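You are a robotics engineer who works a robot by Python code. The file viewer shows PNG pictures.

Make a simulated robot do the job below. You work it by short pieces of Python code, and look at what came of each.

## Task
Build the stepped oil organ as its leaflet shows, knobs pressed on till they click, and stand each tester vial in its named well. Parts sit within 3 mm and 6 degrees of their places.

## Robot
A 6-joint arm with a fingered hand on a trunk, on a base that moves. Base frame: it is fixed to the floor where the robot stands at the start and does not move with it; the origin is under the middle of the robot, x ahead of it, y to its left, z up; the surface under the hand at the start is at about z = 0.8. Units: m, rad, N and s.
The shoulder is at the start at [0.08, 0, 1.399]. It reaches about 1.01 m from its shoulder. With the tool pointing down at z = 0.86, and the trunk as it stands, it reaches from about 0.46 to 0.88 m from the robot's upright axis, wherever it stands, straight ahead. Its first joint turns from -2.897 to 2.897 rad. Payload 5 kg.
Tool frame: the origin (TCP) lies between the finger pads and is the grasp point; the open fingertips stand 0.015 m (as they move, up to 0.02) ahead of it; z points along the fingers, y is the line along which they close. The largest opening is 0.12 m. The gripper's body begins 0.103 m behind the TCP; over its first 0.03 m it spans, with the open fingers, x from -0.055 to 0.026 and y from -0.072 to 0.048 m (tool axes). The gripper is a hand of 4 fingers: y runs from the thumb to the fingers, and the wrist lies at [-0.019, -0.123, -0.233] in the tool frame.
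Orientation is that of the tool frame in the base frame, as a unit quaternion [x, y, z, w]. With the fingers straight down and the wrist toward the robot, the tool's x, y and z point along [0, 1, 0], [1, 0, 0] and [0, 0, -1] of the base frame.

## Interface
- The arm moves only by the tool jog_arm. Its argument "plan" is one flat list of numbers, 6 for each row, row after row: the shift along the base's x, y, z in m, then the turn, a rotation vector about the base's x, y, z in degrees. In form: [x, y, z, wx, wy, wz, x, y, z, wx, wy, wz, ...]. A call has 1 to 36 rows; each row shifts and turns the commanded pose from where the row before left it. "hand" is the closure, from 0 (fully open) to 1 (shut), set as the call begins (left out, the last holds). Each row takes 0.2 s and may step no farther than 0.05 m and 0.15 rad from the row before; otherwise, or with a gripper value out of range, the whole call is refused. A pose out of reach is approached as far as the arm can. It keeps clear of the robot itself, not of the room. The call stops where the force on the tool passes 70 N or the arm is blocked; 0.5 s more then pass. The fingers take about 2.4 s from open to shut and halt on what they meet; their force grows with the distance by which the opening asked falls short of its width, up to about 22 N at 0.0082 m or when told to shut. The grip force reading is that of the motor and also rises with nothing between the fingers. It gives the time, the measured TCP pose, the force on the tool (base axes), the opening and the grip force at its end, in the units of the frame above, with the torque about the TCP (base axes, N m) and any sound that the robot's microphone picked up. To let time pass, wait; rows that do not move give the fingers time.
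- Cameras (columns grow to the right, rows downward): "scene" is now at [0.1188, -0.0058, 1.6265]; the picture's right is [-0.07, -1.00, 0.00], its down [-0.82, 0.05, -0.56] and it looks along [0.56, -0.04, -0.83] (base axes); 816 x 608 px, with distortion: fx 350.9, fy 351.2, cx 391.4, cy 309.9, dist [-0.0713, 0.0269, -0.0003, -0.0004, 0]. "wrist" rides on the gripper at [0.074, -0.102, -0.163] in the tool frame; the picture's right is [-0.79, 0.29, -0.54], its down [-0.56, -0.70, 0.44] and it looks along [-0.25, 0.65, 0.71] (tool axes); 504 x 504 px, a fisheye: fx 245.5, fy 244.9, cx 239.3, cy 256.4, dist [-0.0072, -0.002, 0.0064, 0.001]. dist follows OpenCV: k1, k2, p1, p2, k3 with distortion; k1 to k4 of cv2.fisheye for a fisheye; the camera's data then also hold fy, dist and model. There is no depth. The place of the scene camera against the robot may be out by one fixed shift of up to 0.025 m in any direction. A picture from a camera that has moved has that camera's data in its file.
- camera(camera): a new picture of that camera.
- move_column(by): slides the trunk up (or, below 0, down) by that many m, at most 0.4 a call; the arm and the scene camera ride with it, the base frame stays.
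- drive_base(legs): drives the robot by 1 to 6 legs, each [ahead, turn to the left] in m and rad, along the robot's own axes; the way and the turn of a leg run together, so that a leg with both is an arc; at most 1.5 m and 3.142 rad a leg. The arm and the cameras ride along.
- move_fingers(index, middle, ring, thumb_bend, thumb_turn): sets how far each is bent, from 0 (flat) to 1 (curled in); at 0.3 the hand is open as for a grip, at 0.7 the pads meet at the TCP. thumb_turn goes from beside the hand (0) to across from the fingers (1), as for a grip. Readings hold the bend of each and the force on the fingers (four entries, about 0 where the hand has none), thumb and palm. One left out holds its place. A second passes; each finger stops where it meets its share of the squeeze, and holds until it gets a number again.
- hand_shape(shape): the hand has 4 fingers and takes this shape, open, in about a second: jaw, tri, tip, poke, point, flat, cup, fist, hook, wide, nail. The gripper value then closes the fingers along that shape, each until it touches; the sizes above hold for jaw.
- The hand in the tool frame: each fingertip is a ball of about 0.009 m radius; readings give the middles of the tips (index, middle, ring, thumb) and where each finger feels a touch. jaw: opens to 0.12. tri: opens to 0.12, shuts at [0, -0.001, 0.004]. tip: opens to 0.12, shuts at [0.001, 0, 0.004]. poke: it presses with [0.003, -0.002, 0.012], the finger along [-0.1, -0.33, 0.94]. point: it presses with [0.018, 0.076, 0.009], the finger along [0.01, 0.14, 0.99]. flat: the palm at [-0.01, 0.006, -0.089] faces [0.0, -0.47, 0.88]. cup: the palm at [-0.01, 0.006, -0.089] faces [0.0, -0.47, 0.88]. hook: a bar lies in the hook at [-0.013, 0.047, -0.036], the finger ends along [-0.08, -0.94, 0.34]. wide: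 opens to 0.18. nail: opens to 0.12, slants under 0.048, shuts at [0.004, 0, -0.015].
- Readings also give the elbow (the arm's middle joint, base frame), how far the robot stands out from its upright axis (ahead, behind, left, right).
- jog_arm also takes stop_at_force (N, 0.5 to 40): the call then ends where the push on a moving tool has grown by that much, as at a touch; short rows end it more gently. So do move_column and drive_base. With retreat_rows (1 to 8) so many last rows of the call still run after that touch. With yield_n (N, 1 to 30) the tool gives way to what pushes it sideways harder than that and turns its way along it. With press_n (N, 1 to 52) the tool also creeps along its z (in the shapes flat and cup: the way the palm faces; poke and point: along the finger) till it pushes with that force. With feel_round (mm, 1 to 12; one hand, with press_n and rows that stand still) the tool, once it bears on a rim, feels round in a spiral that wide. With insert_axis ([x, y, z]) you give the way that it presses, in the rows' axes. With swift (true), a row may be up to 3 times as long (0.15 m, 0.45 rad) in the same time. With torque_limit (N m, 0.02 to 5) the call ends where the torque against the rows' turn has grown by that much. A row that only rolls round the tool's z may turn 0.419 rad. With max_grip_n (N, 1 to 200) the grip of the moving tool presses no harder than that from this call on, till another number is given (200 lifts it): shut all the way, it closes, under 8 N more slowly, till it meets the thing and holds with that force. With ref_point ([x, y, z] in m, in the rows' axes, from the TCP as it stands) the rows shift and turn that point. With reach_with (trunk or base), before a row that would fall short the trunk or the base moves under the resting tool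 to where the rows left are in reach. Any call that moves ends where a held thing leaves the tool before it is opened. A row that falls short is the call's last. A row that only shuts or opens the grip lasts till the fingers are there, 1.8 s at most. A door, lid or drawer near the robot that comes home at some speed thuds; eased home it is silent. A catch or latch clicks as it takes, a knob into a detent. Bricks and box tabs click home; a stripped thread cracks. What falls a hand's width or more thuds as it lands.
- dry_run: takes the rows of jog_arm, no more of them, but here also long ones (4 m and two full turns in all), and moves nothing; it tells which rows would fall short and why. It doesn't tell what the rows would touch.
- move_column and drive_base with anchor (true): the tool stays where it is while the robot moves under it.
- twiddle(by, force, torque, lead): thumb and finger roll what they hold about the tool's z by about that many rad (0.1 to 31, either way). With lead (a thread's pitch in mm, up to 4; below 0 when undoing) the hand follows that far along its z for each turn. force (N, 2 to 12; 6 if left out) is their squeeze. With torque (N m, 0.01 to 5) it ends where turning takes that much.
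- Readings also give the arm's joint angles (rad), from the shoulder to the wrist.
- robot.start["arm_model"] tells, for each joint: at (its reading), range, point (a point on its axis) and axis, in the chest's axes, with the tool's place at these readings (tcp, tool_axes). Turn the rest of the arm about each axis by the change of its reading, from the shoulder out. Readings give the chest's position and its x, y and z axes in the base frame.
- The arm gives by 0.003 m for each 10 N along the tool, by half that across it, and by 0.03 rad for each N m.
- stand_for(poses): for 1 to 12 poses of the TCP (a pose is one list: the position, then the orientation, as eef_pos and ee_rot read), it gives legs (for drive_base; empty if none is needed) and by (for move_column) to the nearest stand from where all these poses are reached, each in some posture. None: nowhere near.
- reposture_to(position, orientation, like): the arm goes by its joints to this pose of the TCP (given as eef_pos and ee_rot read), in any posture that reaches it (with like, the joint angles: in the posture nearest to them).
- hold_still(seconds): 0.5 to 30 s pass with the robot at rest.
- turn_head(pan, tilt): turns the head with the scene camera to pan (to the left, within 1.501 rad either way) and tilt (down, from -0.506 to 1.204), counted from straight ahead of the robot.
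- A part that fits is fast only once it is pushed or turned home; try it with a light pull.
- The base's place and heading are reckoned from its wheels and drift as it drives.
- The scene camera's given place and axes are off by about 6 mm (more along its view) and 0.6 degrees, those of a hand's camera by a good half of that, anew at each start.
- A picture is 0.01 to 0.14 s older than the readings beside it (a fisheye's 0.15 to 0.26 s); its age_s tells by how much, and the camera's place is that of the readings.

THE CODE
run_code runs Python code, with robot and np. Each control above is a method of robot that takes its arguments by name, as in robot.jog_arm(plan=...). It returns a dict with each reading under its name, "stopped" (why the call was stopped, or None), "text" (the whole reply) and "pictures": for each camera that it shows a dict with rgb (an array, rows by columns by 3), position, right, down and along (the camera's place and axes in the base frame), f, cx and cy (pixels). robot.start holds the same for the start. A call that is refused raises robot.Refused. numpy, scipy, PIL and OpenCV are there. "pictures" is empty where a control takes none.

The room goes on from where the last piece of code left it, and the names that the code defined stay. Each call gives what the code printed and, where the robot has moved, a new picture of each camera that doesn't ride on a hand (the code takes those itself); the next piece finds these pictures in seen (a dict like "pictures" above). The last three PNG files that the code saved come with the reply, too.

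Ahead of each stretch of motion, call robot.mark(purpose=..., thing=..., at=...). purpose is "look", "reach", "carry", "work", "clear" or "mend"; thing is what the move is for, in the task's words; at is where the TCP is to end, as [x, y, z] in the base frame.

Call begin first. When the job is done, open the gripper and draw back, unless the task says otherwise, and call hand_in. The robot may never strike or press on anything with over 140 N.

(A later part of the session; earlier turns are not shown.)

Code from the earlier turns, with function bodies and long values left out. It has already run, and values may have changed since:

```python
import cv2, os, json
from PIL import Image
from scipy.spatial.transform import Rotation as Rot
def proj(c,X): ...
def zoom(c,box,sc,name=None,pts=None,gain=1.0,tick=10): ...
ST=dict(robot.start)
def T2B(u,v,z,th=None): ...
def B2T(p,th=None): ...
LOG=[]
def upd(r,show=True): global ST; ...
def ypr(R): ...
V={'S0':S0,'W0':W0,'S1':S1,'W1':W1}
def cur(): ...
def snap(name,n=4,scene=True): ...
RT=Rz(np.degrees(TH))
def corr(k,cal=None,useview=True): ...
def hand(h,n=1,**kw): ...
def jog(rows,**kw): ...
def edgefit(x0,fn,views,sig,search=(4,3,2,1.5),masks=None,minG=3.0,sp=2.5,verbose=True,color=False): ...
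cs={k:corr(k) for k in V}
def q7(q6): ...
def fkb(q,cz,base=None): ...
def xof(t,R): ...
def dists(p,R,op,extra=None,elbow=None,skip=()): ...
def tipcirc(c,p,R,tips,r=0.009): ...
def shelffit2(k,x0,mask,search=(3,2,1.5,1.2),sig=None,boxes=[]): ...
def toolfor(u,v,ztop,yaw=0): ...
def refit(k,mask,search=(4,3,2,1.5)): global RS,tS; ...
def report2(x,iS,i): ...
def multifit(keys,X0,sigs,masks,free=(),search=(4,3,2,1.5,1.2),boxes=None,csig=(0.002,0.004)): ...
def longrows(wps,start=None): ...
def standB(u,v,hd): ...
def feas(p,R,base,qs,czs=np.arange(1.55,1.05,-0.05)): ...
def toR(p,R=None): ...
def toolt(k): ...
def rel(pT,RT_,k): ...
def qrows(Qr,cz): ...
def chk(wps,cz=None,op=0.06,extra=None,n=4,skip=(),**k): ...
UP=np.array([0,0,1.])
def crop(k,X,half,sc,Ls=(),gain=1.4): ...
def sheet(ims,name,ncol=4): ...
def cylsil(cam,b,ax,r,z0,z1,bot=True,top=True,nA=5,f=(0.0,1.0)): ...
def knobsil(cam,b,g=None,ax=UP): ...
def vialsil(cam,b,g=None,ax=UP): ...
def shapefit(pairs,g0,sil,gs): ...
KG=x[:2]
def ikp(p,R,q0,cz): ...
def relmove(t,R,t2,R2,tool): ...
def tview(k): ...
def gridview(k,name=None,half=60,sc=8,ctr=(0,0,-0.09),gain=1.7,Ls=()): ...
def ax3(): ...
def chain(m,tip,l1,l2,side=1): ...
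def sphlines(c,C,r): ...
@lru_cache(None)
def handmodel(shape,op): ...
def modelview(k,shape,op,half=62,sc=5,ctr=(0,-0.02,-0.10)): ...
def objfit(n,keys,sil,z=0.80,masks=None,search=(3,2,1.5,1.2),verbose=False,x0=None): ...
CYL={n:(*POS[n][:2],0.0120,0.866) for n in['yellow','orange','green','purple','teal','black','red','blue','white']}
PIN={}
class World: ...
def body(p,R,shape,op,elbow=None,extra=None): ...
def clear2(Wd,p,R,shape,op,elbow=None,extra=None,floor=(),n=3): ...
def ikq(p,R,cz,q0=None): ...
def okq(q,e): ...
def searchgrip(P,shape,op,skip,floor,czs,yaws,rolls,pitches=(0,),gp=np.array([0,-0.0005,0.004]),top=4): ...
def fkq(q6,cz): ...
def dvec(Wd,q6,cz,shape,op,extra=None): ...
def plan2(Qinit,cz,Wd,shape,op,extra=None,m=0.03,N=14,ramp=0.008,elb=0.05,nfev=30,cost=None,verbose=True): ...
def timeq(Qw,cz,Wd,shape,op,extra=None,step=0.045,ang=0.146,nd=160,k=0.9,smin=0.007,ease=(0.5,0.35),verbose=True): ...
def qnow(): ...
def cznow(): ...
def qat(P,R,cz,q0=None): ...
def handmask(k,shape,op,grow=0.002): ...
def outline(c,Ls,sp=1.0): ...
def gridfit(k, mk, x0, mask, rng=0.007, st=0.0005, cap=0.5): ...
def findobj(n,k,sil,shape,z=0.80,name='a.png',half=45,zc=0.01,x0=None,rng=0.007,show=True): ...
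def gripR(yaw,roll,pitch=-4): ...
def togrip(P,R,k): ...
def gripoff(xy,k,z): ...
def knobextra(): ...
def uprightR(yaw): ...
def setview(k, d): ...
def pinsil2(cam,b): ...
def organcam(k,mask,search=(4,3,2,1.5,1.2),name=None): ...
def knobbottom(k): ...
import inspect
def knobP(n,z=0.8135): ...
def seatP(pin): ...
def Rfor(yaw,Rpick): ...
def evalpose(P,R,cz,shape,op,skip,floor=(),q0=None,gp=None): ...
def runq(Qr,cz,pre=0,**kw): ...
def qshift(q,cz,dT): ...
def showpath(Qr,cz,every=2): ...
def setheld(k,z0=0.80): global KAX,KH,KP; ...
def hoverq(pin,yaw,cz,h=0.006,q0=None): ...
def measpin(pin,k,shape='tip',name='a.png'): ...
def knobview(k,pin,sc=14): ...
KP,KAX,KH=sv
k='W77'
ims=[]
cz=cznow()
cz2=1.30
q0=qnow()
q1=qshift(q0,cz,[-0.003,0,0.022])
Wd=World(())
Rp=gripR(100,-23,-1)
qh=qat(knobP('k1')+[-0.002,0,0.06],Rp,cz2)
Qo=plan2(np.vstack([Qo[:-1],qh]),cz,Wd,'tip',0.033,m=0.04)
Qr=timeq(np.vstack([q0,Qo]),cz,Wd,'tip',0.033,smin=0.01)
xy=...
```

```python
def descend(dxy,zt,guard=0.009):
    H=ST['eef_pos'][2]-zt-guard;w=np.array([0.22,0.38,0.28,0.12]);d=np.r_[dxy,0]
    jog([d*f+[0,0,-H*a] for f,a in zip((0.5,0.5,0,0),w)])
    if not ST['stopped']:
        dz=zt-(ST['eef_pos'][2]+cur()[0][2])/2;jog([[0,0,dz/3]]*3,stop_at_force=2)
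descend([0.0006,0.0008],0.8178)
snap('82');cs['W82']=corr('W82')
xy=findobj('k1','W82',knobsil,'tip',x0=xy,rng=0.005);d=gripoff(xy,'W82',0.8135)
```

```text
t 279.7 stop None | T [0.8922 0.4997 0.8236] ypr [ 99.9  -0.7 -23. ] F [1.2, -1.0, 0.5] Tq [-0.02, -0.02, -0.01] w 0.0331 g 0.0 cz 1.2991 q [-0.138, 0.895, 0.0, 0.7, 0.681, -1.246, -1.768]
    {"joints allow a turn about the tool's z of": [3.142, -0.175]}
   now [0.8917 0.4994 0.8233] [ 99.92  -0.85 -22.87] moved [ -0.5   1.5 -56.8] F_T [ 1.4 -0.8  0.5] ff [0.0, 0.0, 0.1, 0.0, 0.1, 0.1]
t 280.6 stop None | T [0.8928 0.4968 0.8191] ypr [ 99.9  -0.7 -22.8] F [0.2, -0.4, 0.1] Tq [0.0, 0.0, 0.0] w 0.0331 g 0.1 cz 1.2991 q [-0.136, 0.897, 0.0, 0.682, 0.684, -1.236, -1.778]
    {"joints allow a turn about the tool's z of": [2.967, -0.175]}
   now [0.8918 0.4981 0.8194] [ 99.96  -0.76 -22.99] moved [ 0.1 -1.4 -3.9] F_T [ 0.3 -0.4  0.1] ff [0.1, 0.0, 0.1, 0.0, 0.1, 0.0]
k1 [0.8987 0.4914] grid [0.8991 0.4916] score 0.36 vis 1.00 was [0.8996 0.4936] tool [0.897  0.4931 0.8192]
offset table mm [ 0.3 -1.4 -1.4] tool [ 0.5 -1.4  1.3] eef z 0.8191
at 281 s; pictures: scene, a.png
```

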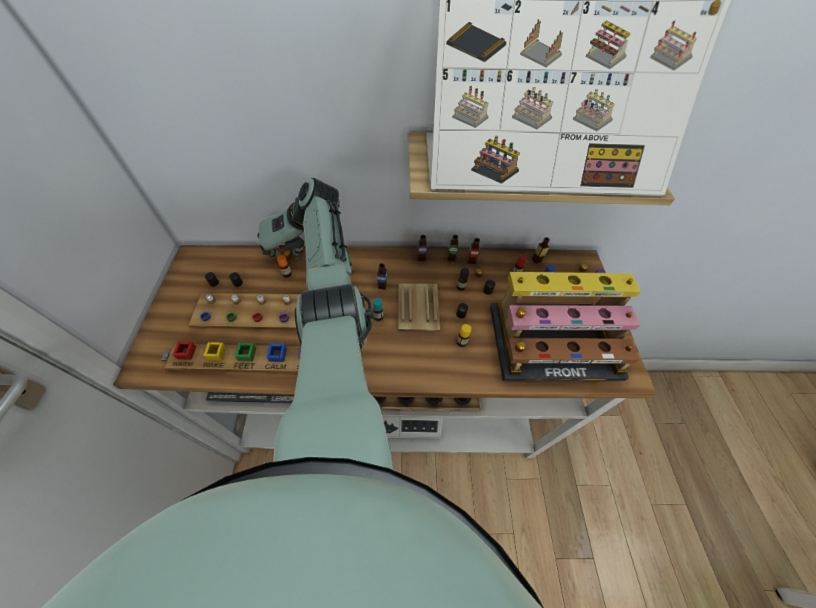

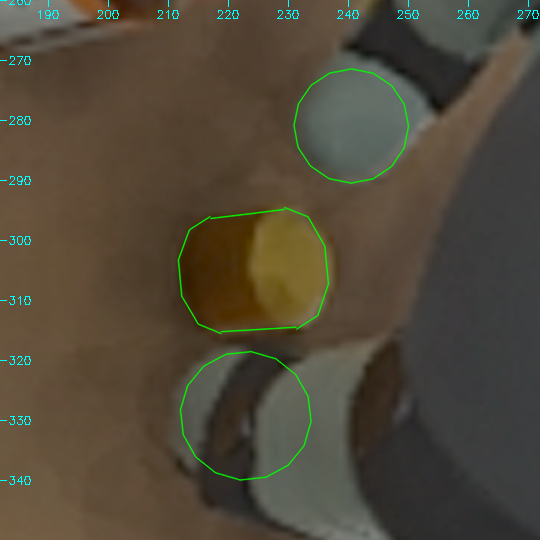

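```python
jog([[0.0004,-0.0006,-0.001],[0,0,-0.0012]],stop_at_force=1.8)
snap('83',scene=False);cs['W83']=corr('W83')
xy=findobj('k1','W83',knobsil,'tip',x0=xy,rng=0.004,show=False);d=gripoff(xy,'W83',0.8135);print(ST.get('touch'))
p,R=toolt('W83')
if abs((R.T@RT@d)[0])<0.0018:
    hand(1.0,2,max_grip_n=12)
    snap('84',scene=False);cs['W84']=corr('W84');setheld('W84');print(ST['touch'])
    p,R=toolt('W84');b=p+R@(KP-KAX*KH)
    Image.fromarray(crop('W84',b+[0,0,0.01],30,10,knobsil(cs['W84']['position'],b),gain=1.5)).save('a.png')
```

```text
t 281.3 stop None | T [0.8942 0.4988 0.8174] ypr [ 99.9  -0.7 -23. ] F [0.1, 0.1, -0.3] Tq [0.01, 0.01, 0.05] w 0.0331 g 0.0 cz 1.2991 q [-0.136, 0.908, 0.0, 0.653, 0.689, -1.222, -1.792]
    {"joints allow a turn about the tool's z of": [2.967, -0.175]}
   now [0.8942 0.497  0.8167] [ 99.86  -0.84 -22.89] moved [ 2.3 -1.1 -2.7] F_T [ 0.1  0.1 -0.3] ff [0.1, 0.1, 0.0, 0.0, 0.1, 0.1]
k1 [0.8994 0.4902] grid [0.8992 0.4904] score 0.37 vis 1.00 was [0.8987 0.4914] tool [0.8994 0.492  0.8165]
offset table mm [-1.3 -1.4  1.3] tool [ 0.9 -1.2 -1.8] eef z 0.8174
None
t 282.8 stop None | T [0.8939 0.4988 0.817 ] ypr [ 99.9  -0.7 -23. ] F [0.3, 0.0, 0.5] Tq [-0.02, 0.01, 0.01] w 0.0142 g 12.0 cz 1.2991 q [-0.136, 0.908, 0.0, 0.654, 0.689, -1.222, -1.792]
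    {'mean force': [-0.03, 0.08, 0.01], 'touch': [[0.0019, 0.0066, 0.0045], None, None, [0.0018, -0.0102, 0.0031]], "joints allow a turn about the tool's z of": [2.967, -0.175]}
   now [0.8938 0.4969 0.8163] [ 99.85  -0.85 -22.84] ff [11.3, 0.1, 0.1, 0.0, 10.9, 0.0] tips [[0.0021, 0.0128, 0.0041], [-0.0106, -0.0035, -0.0613], [-0.0337, -0.0072, -0.07], [-0.0001, -0.0177, 0.0037]] bend [0.67, 0.96, 0.97, 0.64, 1.0]
KP [ 0.0019 -0.0018  0.0038] KAX [-0.3882  0.0136 -0.9215] KH 0.011852324142885506 at [0.8991 0.4902 0.8119]
[[0.0019, 0.0066, 0.0045], None, None, [0.0018, -0.0102, 0.0031]]
at 283 s; pictures: scene, a.png
```

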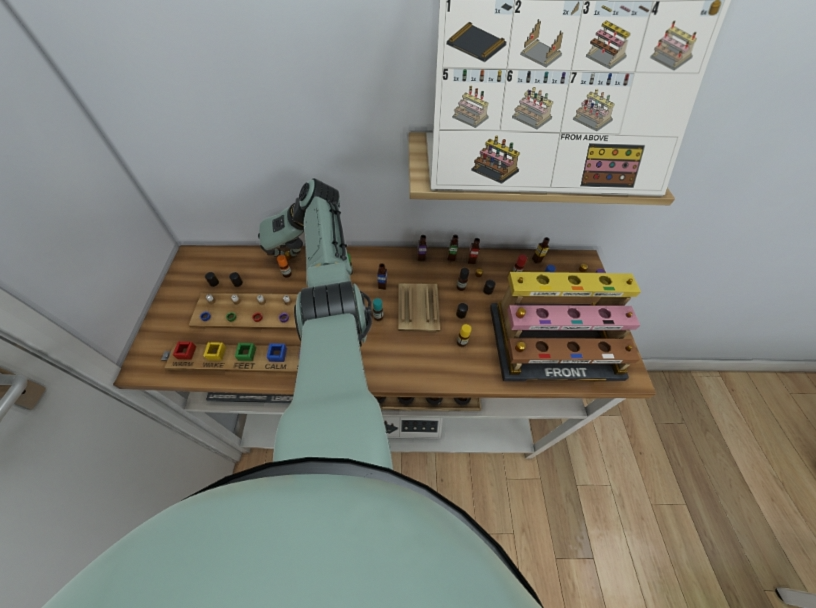

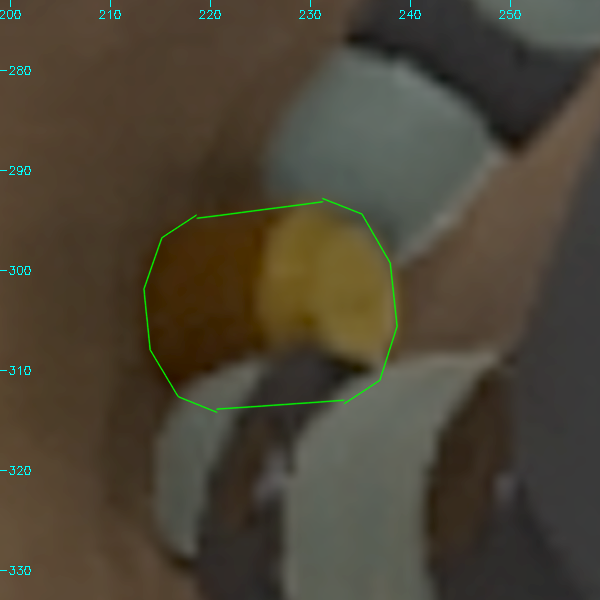

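```python
def tipmask(k,grow=0.0):
    p,R=toolt(k);ft=np.array(V[k]['st']['fingertips']);m=np.zeros((504,504),np.uint8)
    for t,g in ((ft[0]-[0,0.001,0],0.0),(ft[3],0.0015)):
        P=np.array([a for a,b in tipcirc(cs[k],p,R,[t],0.009+g+grow)]);cv2.fillPoly(m,[proj(cs[k],P).astype(np.int32)],1)
    u=proj(cs[k],p+R@ft[3]).astype(int);m[u[1]-11:u[1]+20,u[0]:u[0]+40]=1
    return m>0
def heldfit(k,z,x0):
    m=tipmask(k);xy=objfit('k1',[k],knobsil,z=z,masks={k:m},search=(2.0,1.5,1.2),verbose=False,x0=np.array(x0));return xy
ims=[]
for k,pin,z in (('W73','L1',0.8777),('W80','L2',0.918),('W79','L2',0.9274),('W78','L2',0.9268),('W77','L2',0.9327)):
    x0=PIN[pin][:2]+{'W79':[0.0011,-0.0011],'W78':[0.0026,-0.002],'W77':[-0.001,0]}.get(k,[0,0])
    xy=heldfit(k,z,x0);print(k,'pin-knob',((PIN[pin][:2]-xy)*1000).round(1))
    b=T2B(*xy,z);im=crop(k,b+[0,0,0.008],20,10,knobsil(cs[k]['position'],b),gain=1.6);ims.append(im)
sheet(ims,'a.png',3)
CYL.pop('k1',None)
cz=cznow();qh,ph=hoverq('L3',30,cz)
q0=qnow();q1=qshift(q0,cz,[0,0,0.012]);q2=qshift(q0,cz,[0,0,0.03]);Wd=World(('pinL3',));ex=knobextra()
Qo=plan2([q2,qshift(q0,cz,[-0.01,0,0.10]),qat(T2B(0.72,0.28,0.98),uprightR(60),cz),qshift(qh,cz,[-0.01,0.03,0.02]),qh],cz,Wd,'tip',0.015,ex,m=0.035)
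Qr=timeq(np.vstack([q1,Qo]),cz,Wd,'tip',0.015,ex,smin=0.01);showpath(Qr,cz)
```

```text
W73 pin-knob [ 0.2 -0.5]
W80 pin-knob [-0.7 -1.4]
W79 pin-knob [-1.8  1.3]
W78 pin-knob [-1.8  2.5]
W77 pin-knob [ 0.9 -1. ]
opt 1.5s 0.529
rows 27 len 0.68 shY 8@97%(62) table 11@0%(62) wshelf 17@100%(37) wall 19@1%(22) orange 27@0%(6) pk1 27@0%(51) q6 -1.94 q4 0.7
   [0.899 0.492 0.829] [ 99.  -1. -23.] [-0.14  0.9   0.7   0.68 -1.25 -1.76]
   [0.899 0.492 0.85 ] [100.  -1. -23.] [-0.14  0.9   0.78  0.67 -1.31 -1.73]
   [0.888 0.476 0.889] [103.  -2. -25.] [-0.1   0.85  0.97  0.7  -1.45 -1.72]
   [0.861 0.428 0.929] [104.  -0. -26.] [-0.04  0.77  1.25  0.71 -1.64 -1.66]
   [0.825 0.362 0.96 ] [103.   4. -28.] [ 0.03  0.67  1.56  0.66 -1.8  -1.59]
   [0.794 0.31  0.975] [ 99.   9. -30.] [ 0.08  0.59  1.78  0.6  -1.89 -1.54]
   [0.765 0.256 0.978] [ 93.  11. -31.] [ 0.16  0.51  1.95  0.56 -1.92 -1.49]
   [0.735 0.198 0.975] [ 83.  10. -31.] [ 0.26  0.44  2.07  0.54 -1.94 -1.42]
   [0.712 0.141 0.971] [ 72.   8. -30.] [ 0.37  0.39  2.13  0.54 -1.94 -1.34]
   [0.696 0.077 0.969] [ 58.   5. -27.] [ 0.5   0.39  2.14  0.53 -1.93 -1.24]
   [0.69  0.011 0.972] [ 45.   2. -25.] [ 0.62  0.42  2.09  0.52 -1.9  -1.13]
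   [ 0.691 -0.032  0.978] [ 37.   1. -23.] [ 0.68  0.46  2.04  0.5  -1.87 -1.07]
   [ 0.692 -0.053  0.983] [ 33.  -0. -23.] [ 0.71  0.48  2.02  0.49 -1.86 -1.05]
   [ 0.694 -0.069  0.987] [ 30.  -1. -23.] [ 0.73  0.5   2.    0.49 -1.85 -1.03]
at 283 s; pictures: a.png
```

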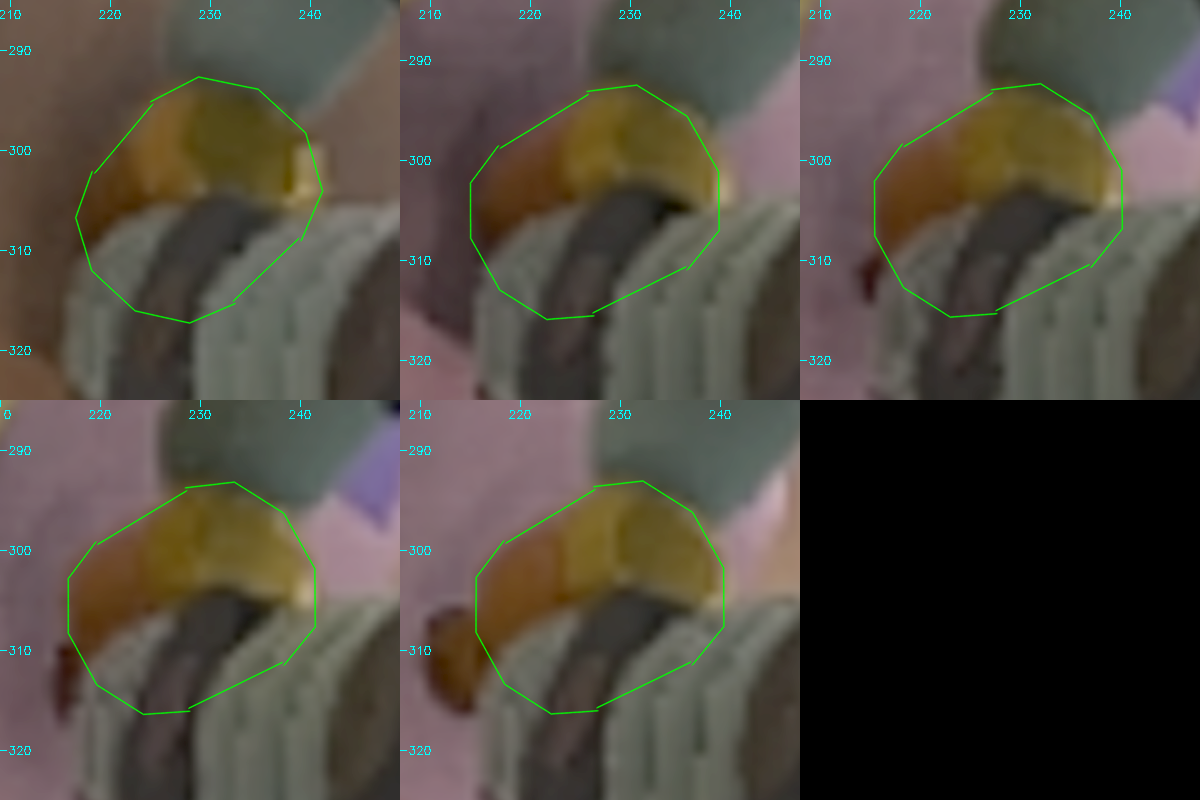

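```python
qh,ph=hoverq('L3',22,cz)
def levelcost(pe,rad=0.12,up=0.002): return lambda p,R: max(pe[2]+up*min(1,np.linalg.norm((p-pe)[:2])/0.03)-p[2],0)*60*max(0,1-np.linalg.norm((p-pe)[:2])/rad)**0.5
Qo=plan2([q2,qshift(q0,cz,[-0.01,0,0.10]),qat(T2B(0.74,0.28,0.98),uprightR(45),cz),qshift(qh,cz,[0,0.05,0.005]),qh],cz,Wd,'tip',0.015,ex,m=0.035,cost=levelcost(ph,0.15,0.004))
Qr=timeq(np.vstack([q1,Qo]),cz,Wd,'tip',0.015,ex,smin=0.01);showpath(Qr,cz)
```

```text
opt 0.9s 0.561
rows 24 len 0.68 table 11@0%(62) shY 13@100%(62) wshelf 16@100%(37) wall 19@1%(22) orange 27@0%(6) pk1 27@0%(51) q6 -1.83 q4 0.7
   [0.899 0.492 0.829] [ 99.  -1. -23.] [-0.14  0.9   0.7   0.68 -1.25 -1.76]
   [0.899 0.492 0.85 ] [100.  -1. -23.] [-0.14  0.89  0.78  0.67 -1.31 -1.72]
   [0.887 0.475 0.889] [103.   1. -27.] [-0.12  0.81  1.06  0.65 -1.44 -1.7 ]
   [0.863 0.422 0.923] [102.   6. -32.] [-0.07  0.68  1.41  0.58 -1.56 -1.64]
   [0.829 0.344 0.951] [ 98.  11. -37.] [ 0.    0.54  1.74  0.49 -1.65 -1.58]
   [0.8   0.283 0.967] [ 92.  14. -40.] [ 0.07  0.45  1.95  0.43 -1.69 -1.54]
   [0.768 0.225 0.975] [ 85.  15. -42.] [ 0.15  0.39  2.09  0.39 -1.74 -1.5 ]
   [0.727 0.151 0.982] [ 73.  13. -41.] [ 0.28  0.33  2.23  0.37 -1.79 -1.41]
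   [0.701 0.093 0.989] [ 60.   9. -40.] [ 0.4   0.31  2.28  0.37 -1.82 -1.32]
   [0.682 0.03  0.992] [ 44.   4. -35.] [ 0.54  0.34  2.27  0.38 -1.83 -1.18]
   [ 0.681 -0.03   0.991] [ 30.   0. -29.] [ 0.64  0.41  2.16  0.38 -1.83 -1.02]
   [ 0.689 -0.061  0.989] [ 24.  -1. -25.] [ 0.68  0.46  2.07  0.38 -1.82 -0.95]
   [ 0.694 -0.072  0.988] [ 22.  -1. -23.] [ 0.7   0.48  2.03  0.37 -1.81 -0.92]
at 283 s; pictures: none, as the robot has not moved
```

```python
robot.mark(purpose='carry',thing='brass knob',at=list(toR(ph-[0,0,0.015]).round(3)))
jog([[0,0,0.004],[0,0,0.008]])
def meas2(pin,k):
    d=measpin(pin,k,name='b.png');kb=knobbottom(k);xy=heldfit(k,kb[2],kb[:2]);d2=PIN[pin][:2]-xy;print('direct fit',(d2*1000).round(1),'touch',V[k]['st'].get('touch'))
    sheet(knobview(k,pin),'a.png',2);return d,d2
if not ST['stopped'] and ST['gripper_width']>0.009 and ST['finger forces'][0]>6:
    if runq(Qr,cz):
        snap('85');d,d2=meas2('L3','W85')
```

```text
t 283.7 stop None | T [0.894  0.4991 0.8283] ypr [ 99.9  -0.7 -22.8] F [-0.1, -0.2, 0.1] Tq [0.03, 0.01, -0.02] w 0.0131 g 12.5 cz 1.2991 q [-0.136, 0.901, 0.0, 0.703, 0.679, -1.255, -1.763]
    {'touch': [[0.0027, 0.007, 0.0034], None, None, [0.0031, -0.01, 0.0029]], "joints allow a turn about the tool's z of": [3.142, -0.175]}
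   now [0.8941 0.499  0.8297] [ 99.96  -0.8  -22.87] moved [ 0.3  2.1 13.4] F_T [-0.1 -0.2  0.1] ff [11.3, 0.1, 0.0, 0.0, 10.8, 0.0]
t 288.9 stop None | T [ 0.6944 -0.0676  0.9872] ypr [ 22.5  -1.  -22.7] F [-0.7, 0.2, -0.7] Tq [0.01, -0.01, 0.01] w 0.0106 g 5.3 cz 1.2991 q [0.698, 0.483, 0.0, 2.025, 0.375, -1.812, -0.922]
    {'touch': [[0.0038, 0.0072, 0.0046], None, None, [0.0029, -0.0089, 0.0046]], "joints allow a turn about the tool's z of": [2.443, -0.349]}
edgefit n 1204 med 0.28 inl 0.83
W85 cam shift [ 3.1 -1.7  0.7] [ 0.44  0.31 -0.26]
pin - knob bottom mm [-0.3 -0.5 -6.4] eef z 0.9872
direct fit [-0.8 -2. ] touch [[0.0038, 0.0072, 0.0046], None, None, [0.0029, -0.0089, 0.0046]]
at 289 s; pictures: scene, b.png, a.png
```

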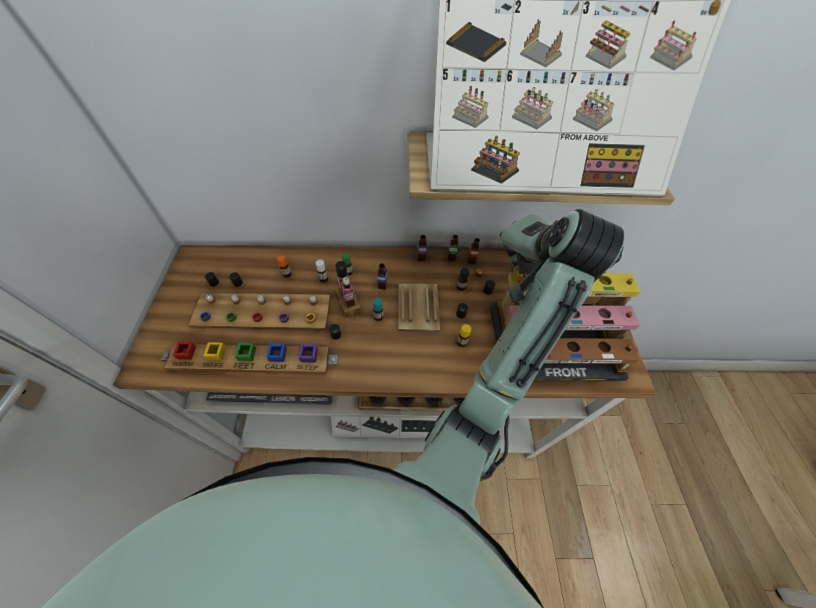

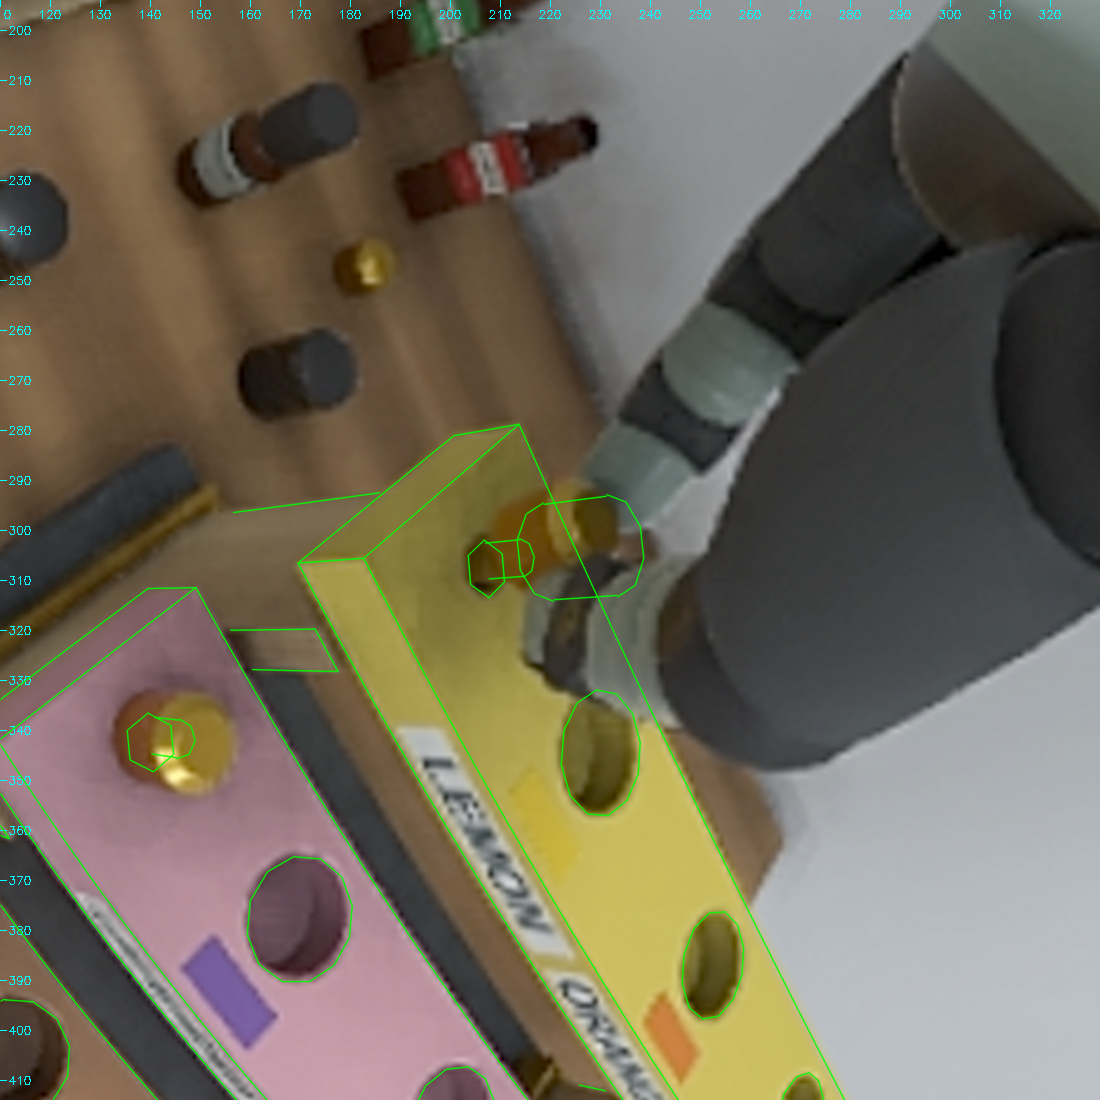

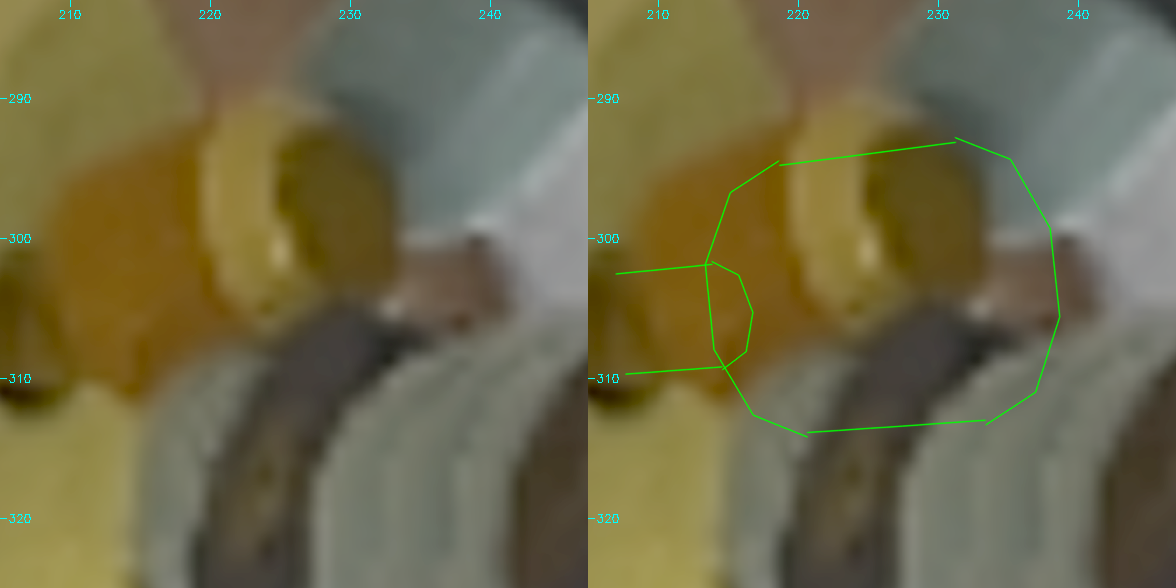

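```python
print(ST['fingertips'],ST['finger forces'],ST['bend'])
def circ(b,ax,r,h,cam=None,side=None,n=24):
    e1=np.cross(ax,[0.3,1,0.1]);e1/=np.linalg.norm(e1);e2=np.cross(ax,e1);t=np.linspace(0,2*np.pi,n+1)
    D=np.cos(t)[:,None]*e1+np.sin(t)[:,None]*e2;P=b+ax*h+r*D;L=[]
    for i in range(n):
        if side is not None and side*((D[i]+D[i+1])@(cam-(P[i]+P[i+1])/2))<0: continue
        L.append((P[i],P[i+1]))
    return L
def knobfull(cam,b,ax,g):
    r0,h1,r1,h2=g
    L=circ(b,ax,r0,0,cam,1)+circ(b,ax,r0,h1,cam,1)+circ(b,ax,r1,h2)
    v=cam-b;s=np.cross(ax,v);s/=np.linalg.norm(s)
    return L+[(b+s*r0,b+s*r0+ax*h1),(b-s*r0,b-s*r0+ax*h1)]
g=np.array([0.0087,0.0125,0.006,0.016])
k='W75';x0=np.r_[0.8511,0.4306,g]
x=edgefit(x0,lambda x,kk:knobfull(cs[k]['position'],T2B(x[0],x[1],0.80),UP,x[2:]),{k:cs[k]},[0.002]*6,search=(2,1.5,1.2,1),sp=1.0,masks={k:tipmask(k)})
print(x.round(4));KF=x[2:]
b=T2B(x[0],x[1],0.8);ims=[crop(k,b+[0,0,0.008],18,16,[],gain=1.7),crop(k,b+[0,0,0.008],18,16,knobfull(cs[k]['position'],b,UP,KF),gain=1.7)]
k='W77';b=T2B(*(PIN['L1']-[0,0,0.009]));ims+=[crop(k,b+[0,0,0.008],18,16,[],gain=1.7),crop(k,b+[0,0,0.008],18,16,knobfull(cs[k]['position'],b,UP,KF),gain=1.7)]
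sheet(ims,'a.png',2)
```

```text
[[0.0021, 0.0128, 0.0041], [-0.0108, -0.0028, -0.0686], [-0.0332, -0.0047, -0.078], [0.0011, -0.0175, 0.0032]] [4.3, 0.1, 0.0, 0.0, 4.2, 0.0] [0.66, 1.0, 1.0, 0.66, 1.0]
edgefit n 77 med 0.13 inl 0.91
[0.851  0.4306 0.009  0.014  0.0062 0.0175]
at 289 s; pictures: a.png
```

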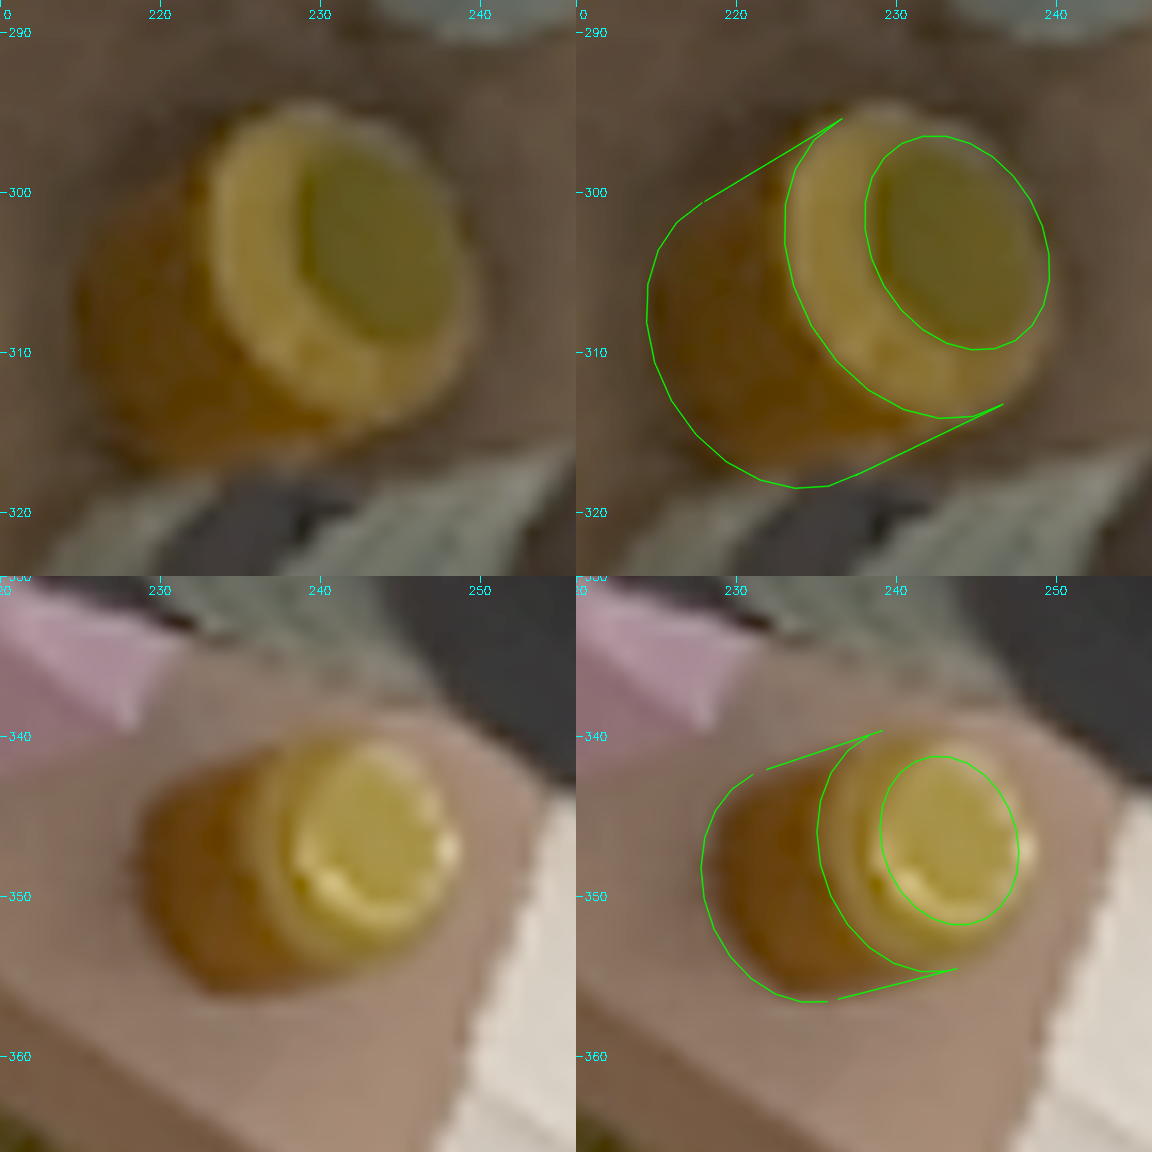

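```python
KF=np.array([0.0089,0.014,0.006,0.0176])
def fitheld(k,x0,sig=(0.004,0.001,0.002,0.2,0.2),search=(3,2,1.5,1.2,1),thumbonly=True):
    # x: wall-top centre in tool frame (3), tilt (2) about KAX
    p,R=toolt(k);c=cs[k];e1=np.cross([0,1,0],KAX);e1/=np.linalg.norm(e1);e2=np.cross(KAX,e1)
    def pose(x):
        a=KAX+x[3]*e1+x[4]*e2;a/=np.linalg.norm(a);return x[:3]-a*KF[1],a
    def fn(x,kk):
        b,a=pose(x);return knobfull(c['position'],p+R@b,R@a,KF)
    ft=np.array(V[k]['st']['fingertips']);m=np.zeros((504,504),np.uint8)
    P=np.array([a for a,b in tipcirc(c,p,R,[ft[3]],0.0105)]);cv2.fillPoly(m,[proj(c,P).astype(np.int32)],1)
    u=proj(c,p+R@ft[3]).astype(int);m[u[1]-13:u[1]+20,u[0]+3:u[0]+40]=1
    x=edgefit(np.array(x0,float),fn,{k:c},list(sig),search=search,sp=1.0,masks={k:m>0},verbose=True)
    b,a=pose(x);aw=B2T(R@a)
    dd=[np.linalg.norm(np.cross(ft[i]-b,a)) for i in (0,3)];hh=[(ft[i]-b)@a for i in (0,3)]
    print(k,'x',x.round(4),'axis(table)',aw.round(3),'tilt %.1f'%np.degrees(np.arccos(aw[2])),'bottom',B2T(p+R@b).round(4),'tip dist',np.round(dd,4),'tip h',np.round(hh,4))
    im=crop(k,p+R@(b+a*0.008),20,14,fn(x,k),gain=1.7)
    return x,b,a,im
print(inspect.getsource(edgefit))
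ims=[]
x,b,a,im=fitheld('W84',[0.0012,-0.0018,0.002,0,0]);ims.append(im)
for x0 in ([0.0055,-0.002,0.003,0,0],[0.006,-0.002,0.001,0,0],[0.005,-0.002,0.005,0,0]):
    x,b,a,im=fitheld('W85',x0);ims.append(im)
sheet(ims,'a.png',2)
```

```text
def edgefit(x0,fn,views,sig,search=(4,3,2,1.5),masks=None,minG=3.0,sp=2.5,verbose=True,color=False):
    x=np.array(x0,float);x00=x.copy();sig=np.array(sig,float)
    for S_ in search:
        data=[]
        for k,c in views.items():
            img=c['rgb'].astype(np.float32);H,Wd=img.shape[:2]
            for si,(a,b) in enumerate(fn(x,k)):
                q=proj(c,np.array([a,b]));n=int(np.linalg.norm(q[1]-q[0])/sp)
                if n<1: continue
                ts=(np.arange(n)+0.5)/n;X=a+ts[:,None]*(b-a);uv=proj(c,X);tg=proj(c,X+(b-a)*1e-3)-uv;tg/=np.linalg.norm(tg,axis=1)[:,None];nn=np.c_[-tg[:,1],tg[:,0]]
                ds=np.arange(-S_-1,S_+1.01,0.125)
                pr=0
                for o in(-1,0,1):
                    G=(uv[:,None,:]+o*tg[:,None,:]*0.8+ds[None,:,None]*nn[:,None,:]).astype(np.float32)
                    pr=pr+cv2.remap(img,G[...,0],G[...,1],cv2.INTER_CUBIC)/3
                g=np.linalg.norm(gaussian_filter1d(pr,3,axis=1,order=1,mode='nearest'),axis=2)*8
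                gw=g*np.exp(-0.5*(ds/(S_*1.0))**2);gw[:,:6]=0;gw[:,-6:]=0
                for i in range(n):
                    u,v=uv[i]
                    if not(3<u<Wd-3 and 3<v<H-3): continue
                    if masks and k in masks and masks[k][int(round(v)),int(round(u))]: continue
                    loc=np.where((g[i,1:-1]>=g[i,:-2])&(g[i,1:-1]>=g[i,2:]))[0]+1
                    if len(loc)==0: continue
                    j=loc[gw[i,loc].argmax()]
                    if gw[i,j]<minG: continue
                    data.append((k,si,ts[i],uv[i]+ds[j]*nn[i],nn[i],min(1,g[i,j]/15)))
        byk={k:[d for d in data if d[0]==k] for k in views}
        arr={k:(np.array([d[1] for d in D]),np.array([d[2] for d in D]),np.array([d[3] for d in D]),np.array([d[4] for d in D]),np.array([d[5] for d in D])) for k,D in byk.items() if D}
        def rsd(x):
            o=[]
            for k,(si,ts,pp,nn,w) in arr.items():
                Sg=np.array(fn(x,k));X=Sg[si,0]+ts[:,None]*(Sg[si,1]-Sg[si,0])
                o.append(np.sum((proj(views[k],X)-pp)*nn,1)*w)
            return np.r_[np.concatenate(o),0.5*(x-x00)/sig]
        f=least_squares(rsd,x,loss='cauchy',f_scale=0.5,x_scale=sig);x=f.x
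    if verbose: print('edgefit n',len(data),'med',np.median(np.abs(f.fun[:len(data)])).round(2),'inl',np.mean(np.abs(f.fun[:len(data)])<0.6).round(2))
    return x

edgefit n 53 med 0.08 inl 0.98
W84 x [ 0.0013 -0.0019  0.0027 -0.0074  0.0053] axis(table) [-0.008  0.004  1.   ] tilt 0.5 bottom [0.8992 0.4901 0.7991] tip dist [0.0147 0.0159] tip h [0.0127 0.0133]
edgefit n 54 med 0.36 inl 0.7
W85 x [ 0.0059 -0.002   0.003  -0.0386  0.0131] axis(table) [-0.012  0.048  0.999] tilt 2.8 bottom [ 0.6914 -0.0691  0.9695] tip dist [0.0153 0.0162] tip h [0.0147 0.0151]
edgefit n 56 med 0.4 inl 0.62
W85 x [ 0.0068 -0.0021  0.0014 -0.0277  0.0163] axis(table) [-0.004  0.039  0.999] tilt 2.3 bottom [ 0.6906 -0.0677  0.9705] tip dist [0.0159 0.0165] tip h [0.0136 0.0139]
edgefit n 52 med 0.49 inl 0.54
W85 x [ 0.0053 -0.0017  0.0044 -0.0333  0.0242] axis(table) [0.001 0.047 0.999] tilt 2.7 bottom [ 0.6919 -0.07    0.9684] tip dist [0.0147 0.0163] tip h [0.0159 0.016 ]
at 289 s; pictures: a.png
```

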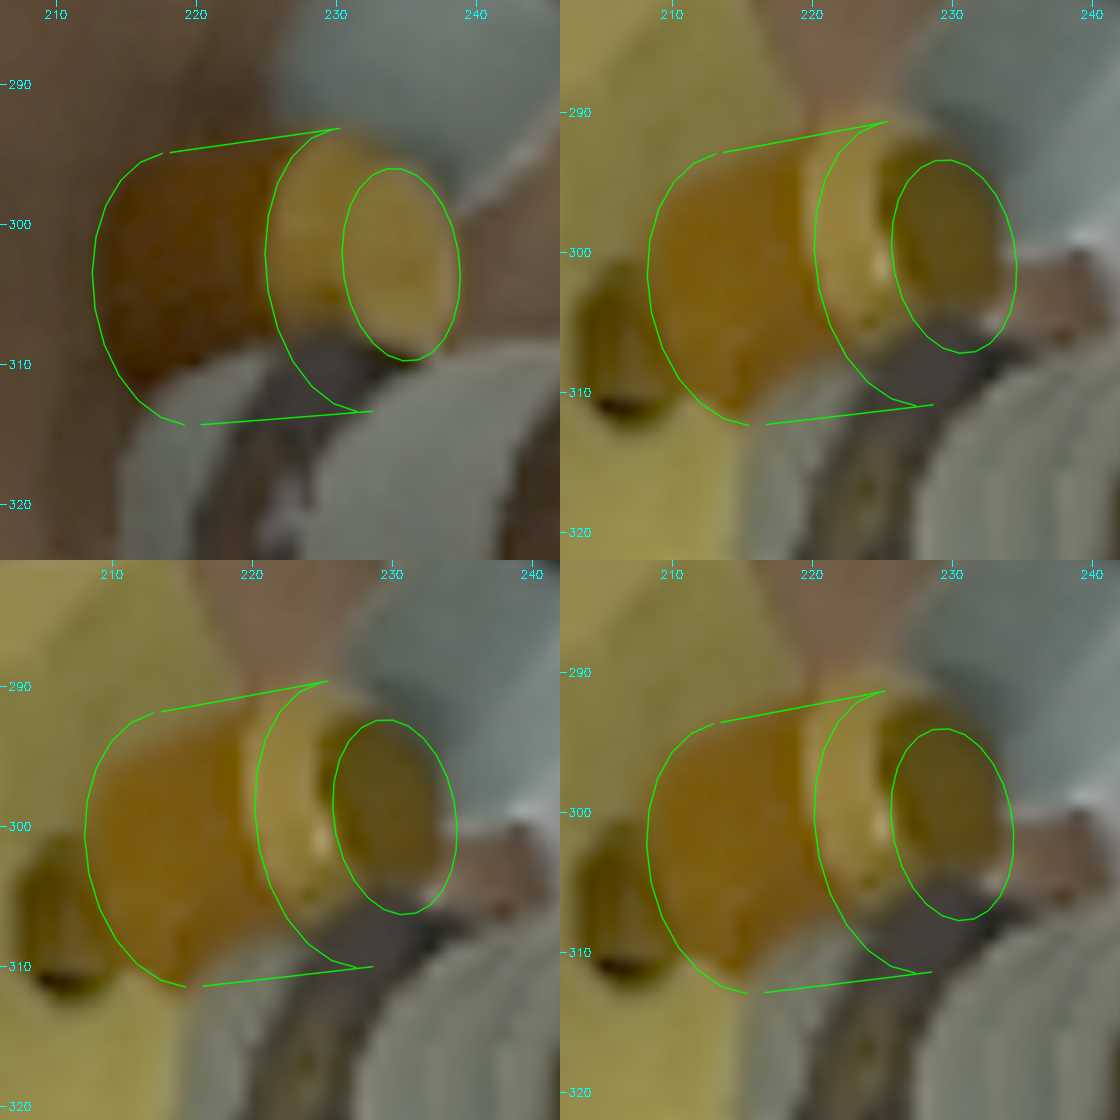

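```python
x,b,a,im=fitheld('W85',[0.0060,-0.002,0.0035,-0.12,0.0],search=(1.5,1.2,1));ims=[im]
p,R=toolt('W85');d=PIN['L3']-B2T(p+R@b);print(d)
if abs(d[0]-0.0013)<0.0012 and abs(d[1]+0.0032)<0.0012:
    jog([[d[0],d[1],0.0]],max_grip_n=5)
    snap('86',scene=False);measpin('L3','W86',name='b.png')
    x,b,a,im=fitheld('W86',x,search=(2,1.5,1.2,1));ims.append(im)
    p,R=toolt('W86');d=PIN['L3']-B2T(p+R@b);print('pin-knob',(d*1000).round(1),ST['touch'],ST['fingertips'])
sheet(ims,'a.png',2)
```

```text
Traceback (most recent call last):
  File "code191", line 1, in <module>
    x,b,a,im=fitheld('W85',[0.0060,-0.002,0.0035,-0.12,0.0],search=(1.5,1.2,1));ims=[im]
             ~~~~~~~^^^^^^^^^^^^^^^^^^^^^^^^^^^^^^^^^^^^^^^^^^^^^^^^^^^^^^^^^^^
  File "code190", line 12, in fitheld
    x=edgefit(np.array(x0,float),fn,{k:c},list(sig),search=search,sp=1.0,masks={k:m>0},verbose=True)
  File "code36", line 37, in edgefit
    f=least_squares(rsd,x,loss='cauchy',f_scale=0.5,x_scale=sig);x=f.x
  File "code36", line 34, in rsd
    Sg=np.array(fn(x,k));X=Sg[si,0]+ts[:,None]*(Sg[si,1]-Sg[si,0])
                           ~~^^^^^^
IndexError: index 49 is out of bounds for axis 0 with size 48
at 289 s; pictures: none, as the robot has not moved
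```

```python
def circ(b,ax,r,h,cam=None,side=None,n=24):
    if side is None:
        e1=np.cross(ax,[0.3,1,0.1]);t=np.linspace(0,2*np.pi,n+1)
    else:
        v=cam-b;e1=(v-ax*(v@ax))*side;t=np.linspace(-1.5,1.5,n//2+1)
    e1=e1/np.linalg.norm(e1);e2=np.cross(ax,e1);P=b+ax*h+r*(np.cos(t)[:,None]*e1+np.sin(t)[:,None]*e2)
    return list(zip(P[:-1],P[1:]))
x,b,a,im=fitheld('W85',[0.0060,-0.002,0.0035,-0.12,0.0],search=(1.5,1.2,1));ims=[im]
p,R=toolt('W85');d=PIN['L3']-B2T(p+R@b);print(d)
if abs(d[0]-0.0013)<0.0012 and abs(d[1]+0.0032)<0.0012:
    jog([[d[0],d[1],0.0]],max_grip_n=5)
    snap('86',scene=False);measpin('L3','W86',name='b.png')
    x,b,a,im=fitheld('W86',x,search=(2,1.5,1.2,1));ims.append(im)
    p,R=toolt('W86');d=PIN['L3']-B2T(p+R@b);print('pin-knob',(d*1000).round(1),ST['touch'],ST['fingertips'])
sheet(ims,'a.png',2)
```

```text
edgefit n 61 med 0.12 inl 0.98
W85 x [ 0.0063 -0.0001  0.0044 -0.1621  0.1304] axis(table) [0.048 0.203 0.978] tilt 12.0 bottom [ 0.6924 -0.0707  0.9683] tip dist [0.0132 0.0182] tip h [0.0171 0.0139]
[ 0.0003 -0.002  -0.0023]
at 289 s; pictures: a.png
```

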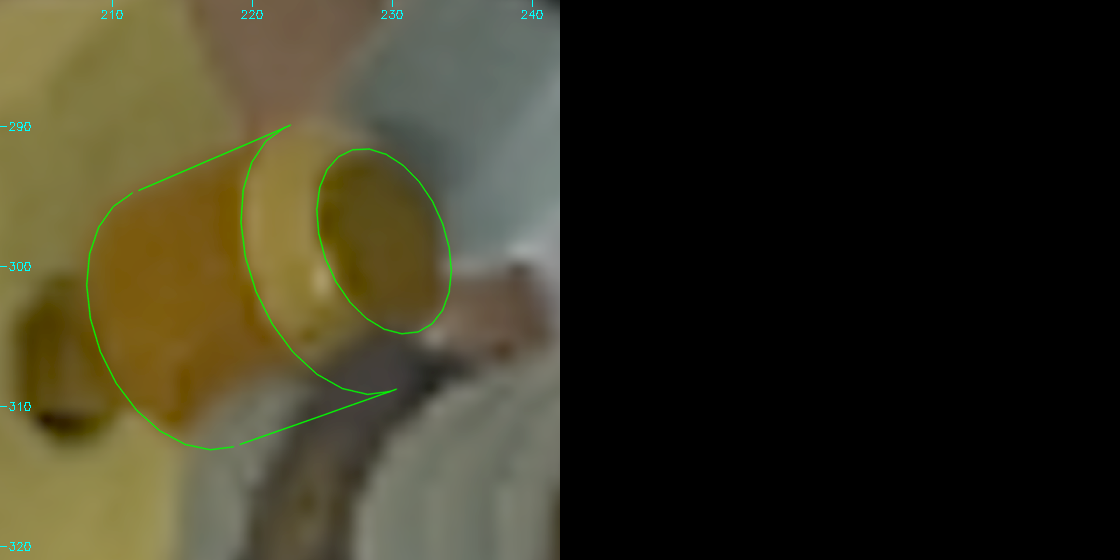

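```python
def depthfix(k,b,a,ref=(0.0065,0.0077)):
    p,R=toolt(k);cam=R.T@(cs[k]['position']-p);v=cam-(b+a*0.01);v/=np.linalg.norm(v);ft=np.array(V[k]['st']['fingertips'])
    def gaps(s):
        bb=b+v*s;o=[]
        for i in (0,3):
            w=ft[i]-bb;h=w@a;r=np.linalg.norm(w-a*h);o.append(np.hypot(r-KF[0],max(h-KF[1],0)))
        return np.array(o)
    ss=np.arange(-0.006,0.0061,0.0002);e=[abs(np.diff(gaps(s)-ref)[0]) for s in ss];s=ss[np.argmin(e)]
    print('s',round(s,4),'gaps',gaps(s).round(4),'ray(table)',B2T(R@v).round(2));return b+v*s
b2=depthfix('W85',b,a)
p,R=toolt('W85');kb=p+R@b2;print('pin-knob',((PIN['L3']-B2T(kb))*1000).round(1),'a tool',a.round(3))
aw=R@a;rv=np.cross(aw,UP);rv*=np.arcsin(np.linalg.norm(rv))/np.linalg.norm(rv);Rn=Rot.from_rotvec(rv).as_matrix()@R
print(np.degrees(rv),ypr(Rn))
for dz in (0.004,-0.009):
    pn=T2B(*(PIN['L3']+[0,0,dz]))-Rn@b2;q,e=ikq(pn,Rn,cz,q7(qnow()));print(e,q.round(2),clear2(World(('pinL3',)),pn,Rn,'tip',0.015,fkb(q,cz)[2][3],n=4))
```

```text
s 0.0032 gaps [0.0067 0.008 ] ray(table) [-0.69  0.36  0.62]
pin-knob [ 2.5 -3.1 -4.3] a tool [-0.233  0.141 -0.962]
[11.0026 -4.8398  0.    ] [ 19.9324  -8.3384 -13.4859]
0.0 [ 0.79  0.51  0.    1.94  0.59 -1.79 -0.83] (np.float64(0.016271479134090223), 'shY 16(27) wshelf 18(37) chL3 35(27) leaf 40(37)')
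0.0 [ 0.79  0.48  0.    1.93  0.59 -1.76 -0.85] (np.float64(0.0032714791340902136), 'shY 3(27) chL3 23(27) wshelf 28(37) pinL2 44(27)')
at 289 s; pictures: none, as the robot has not moved
```

```python
rvT=B2T(rv)*0.75;d=np.array([0.0022,-0.0029,0.0003]);ref=R@b2
rows=[np.r_[d*f,np.degrees(rvT)*f] for f in (0.3,0.45,0.25)]
jog(rows,max_grip_n=5,ref_point=[float(t) for t in toR(ref)-toR(np.zeros(3))])
snap('86',scene=False);measpin('L3','W86',name='b.png')
x,b,a,im=fitheld('W86',x,search=(2,1.5,1.2,1));b2=depthfix('W86',b,a)
p,R=toolt('W86');d=PIN['L3']-B2T(p+R@b2);print('pin-knob',(d*1000).round(1),ST['touch'],ST['fingertips'])
sheet([im,zoom(V['W86'],(200,280,240,320),14,gain=1.7)],'a.png',2)
```

```text
t 289.8 stop None | T [ 0.6952 -0.0745  0.9879] ypr [ 20.1  -6.2 -15.4] F [0.2, 0.3, 0.2] Tq [-0.01, 0.02, 0.01] w 0.0127 g 2.6 cz 1.2991 q [0.771, 0.506, 0.0, 1.962, 0.531, -1.801, -0.843]
    {'touch': [[0.0035, 0.0069, 0.0046], None, None, [0.003, -0.0091, 0.004]], "joints allow a turn about the tool's z of": [2.269, -0.524]}
   now [ 0.6955 -0.075   0.9891] [ 20.16  -6.22 -15.39] moved [ 1.7 -5.3  1.1] F_T [0.1 0.3 0.2] ff [2.4, 0.0, 0.1, 0.0, 2.4, 0.0]
edgefit n 1261 med 0.28 inl 0.84
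W86 cam shift [ 3.8 -2.1  3.4] [ 0.98  0.26 -0.12]
pin - knob bottom mm [-1.8  3.7 -5.7] eef z 0.9879
edgefit n 59 med 0.13 inl 0.98
W86 x [ 0.0059  0.      0.0049 -0.1637  0.1513] axis(table) [0.033 0.068 0.997] tilt 4.3 bottom [ 0.6941 -0.075   0.9675] tip dist [0.0142 0.0183] tip h [0.0174 0.014 ]
s 0.0022 gaps [0.0071 0.0084] ray(table) [-0.71  0.28  0.64]
pin-knob [ 0.2  1.6 -2.9] [[0.0035, 0.0069, 0.0046], None, None, [0.003, -0.0091, 0.004]] [[0.0018, 0.014, 0.0047], [-0.0111, -0.0039, -0.0637], [-0.033, -0.0069, -0.073], [0.0011, -0.0175, 0.0032]]
at 290 s; pictures: scene, b.png, a.png
```

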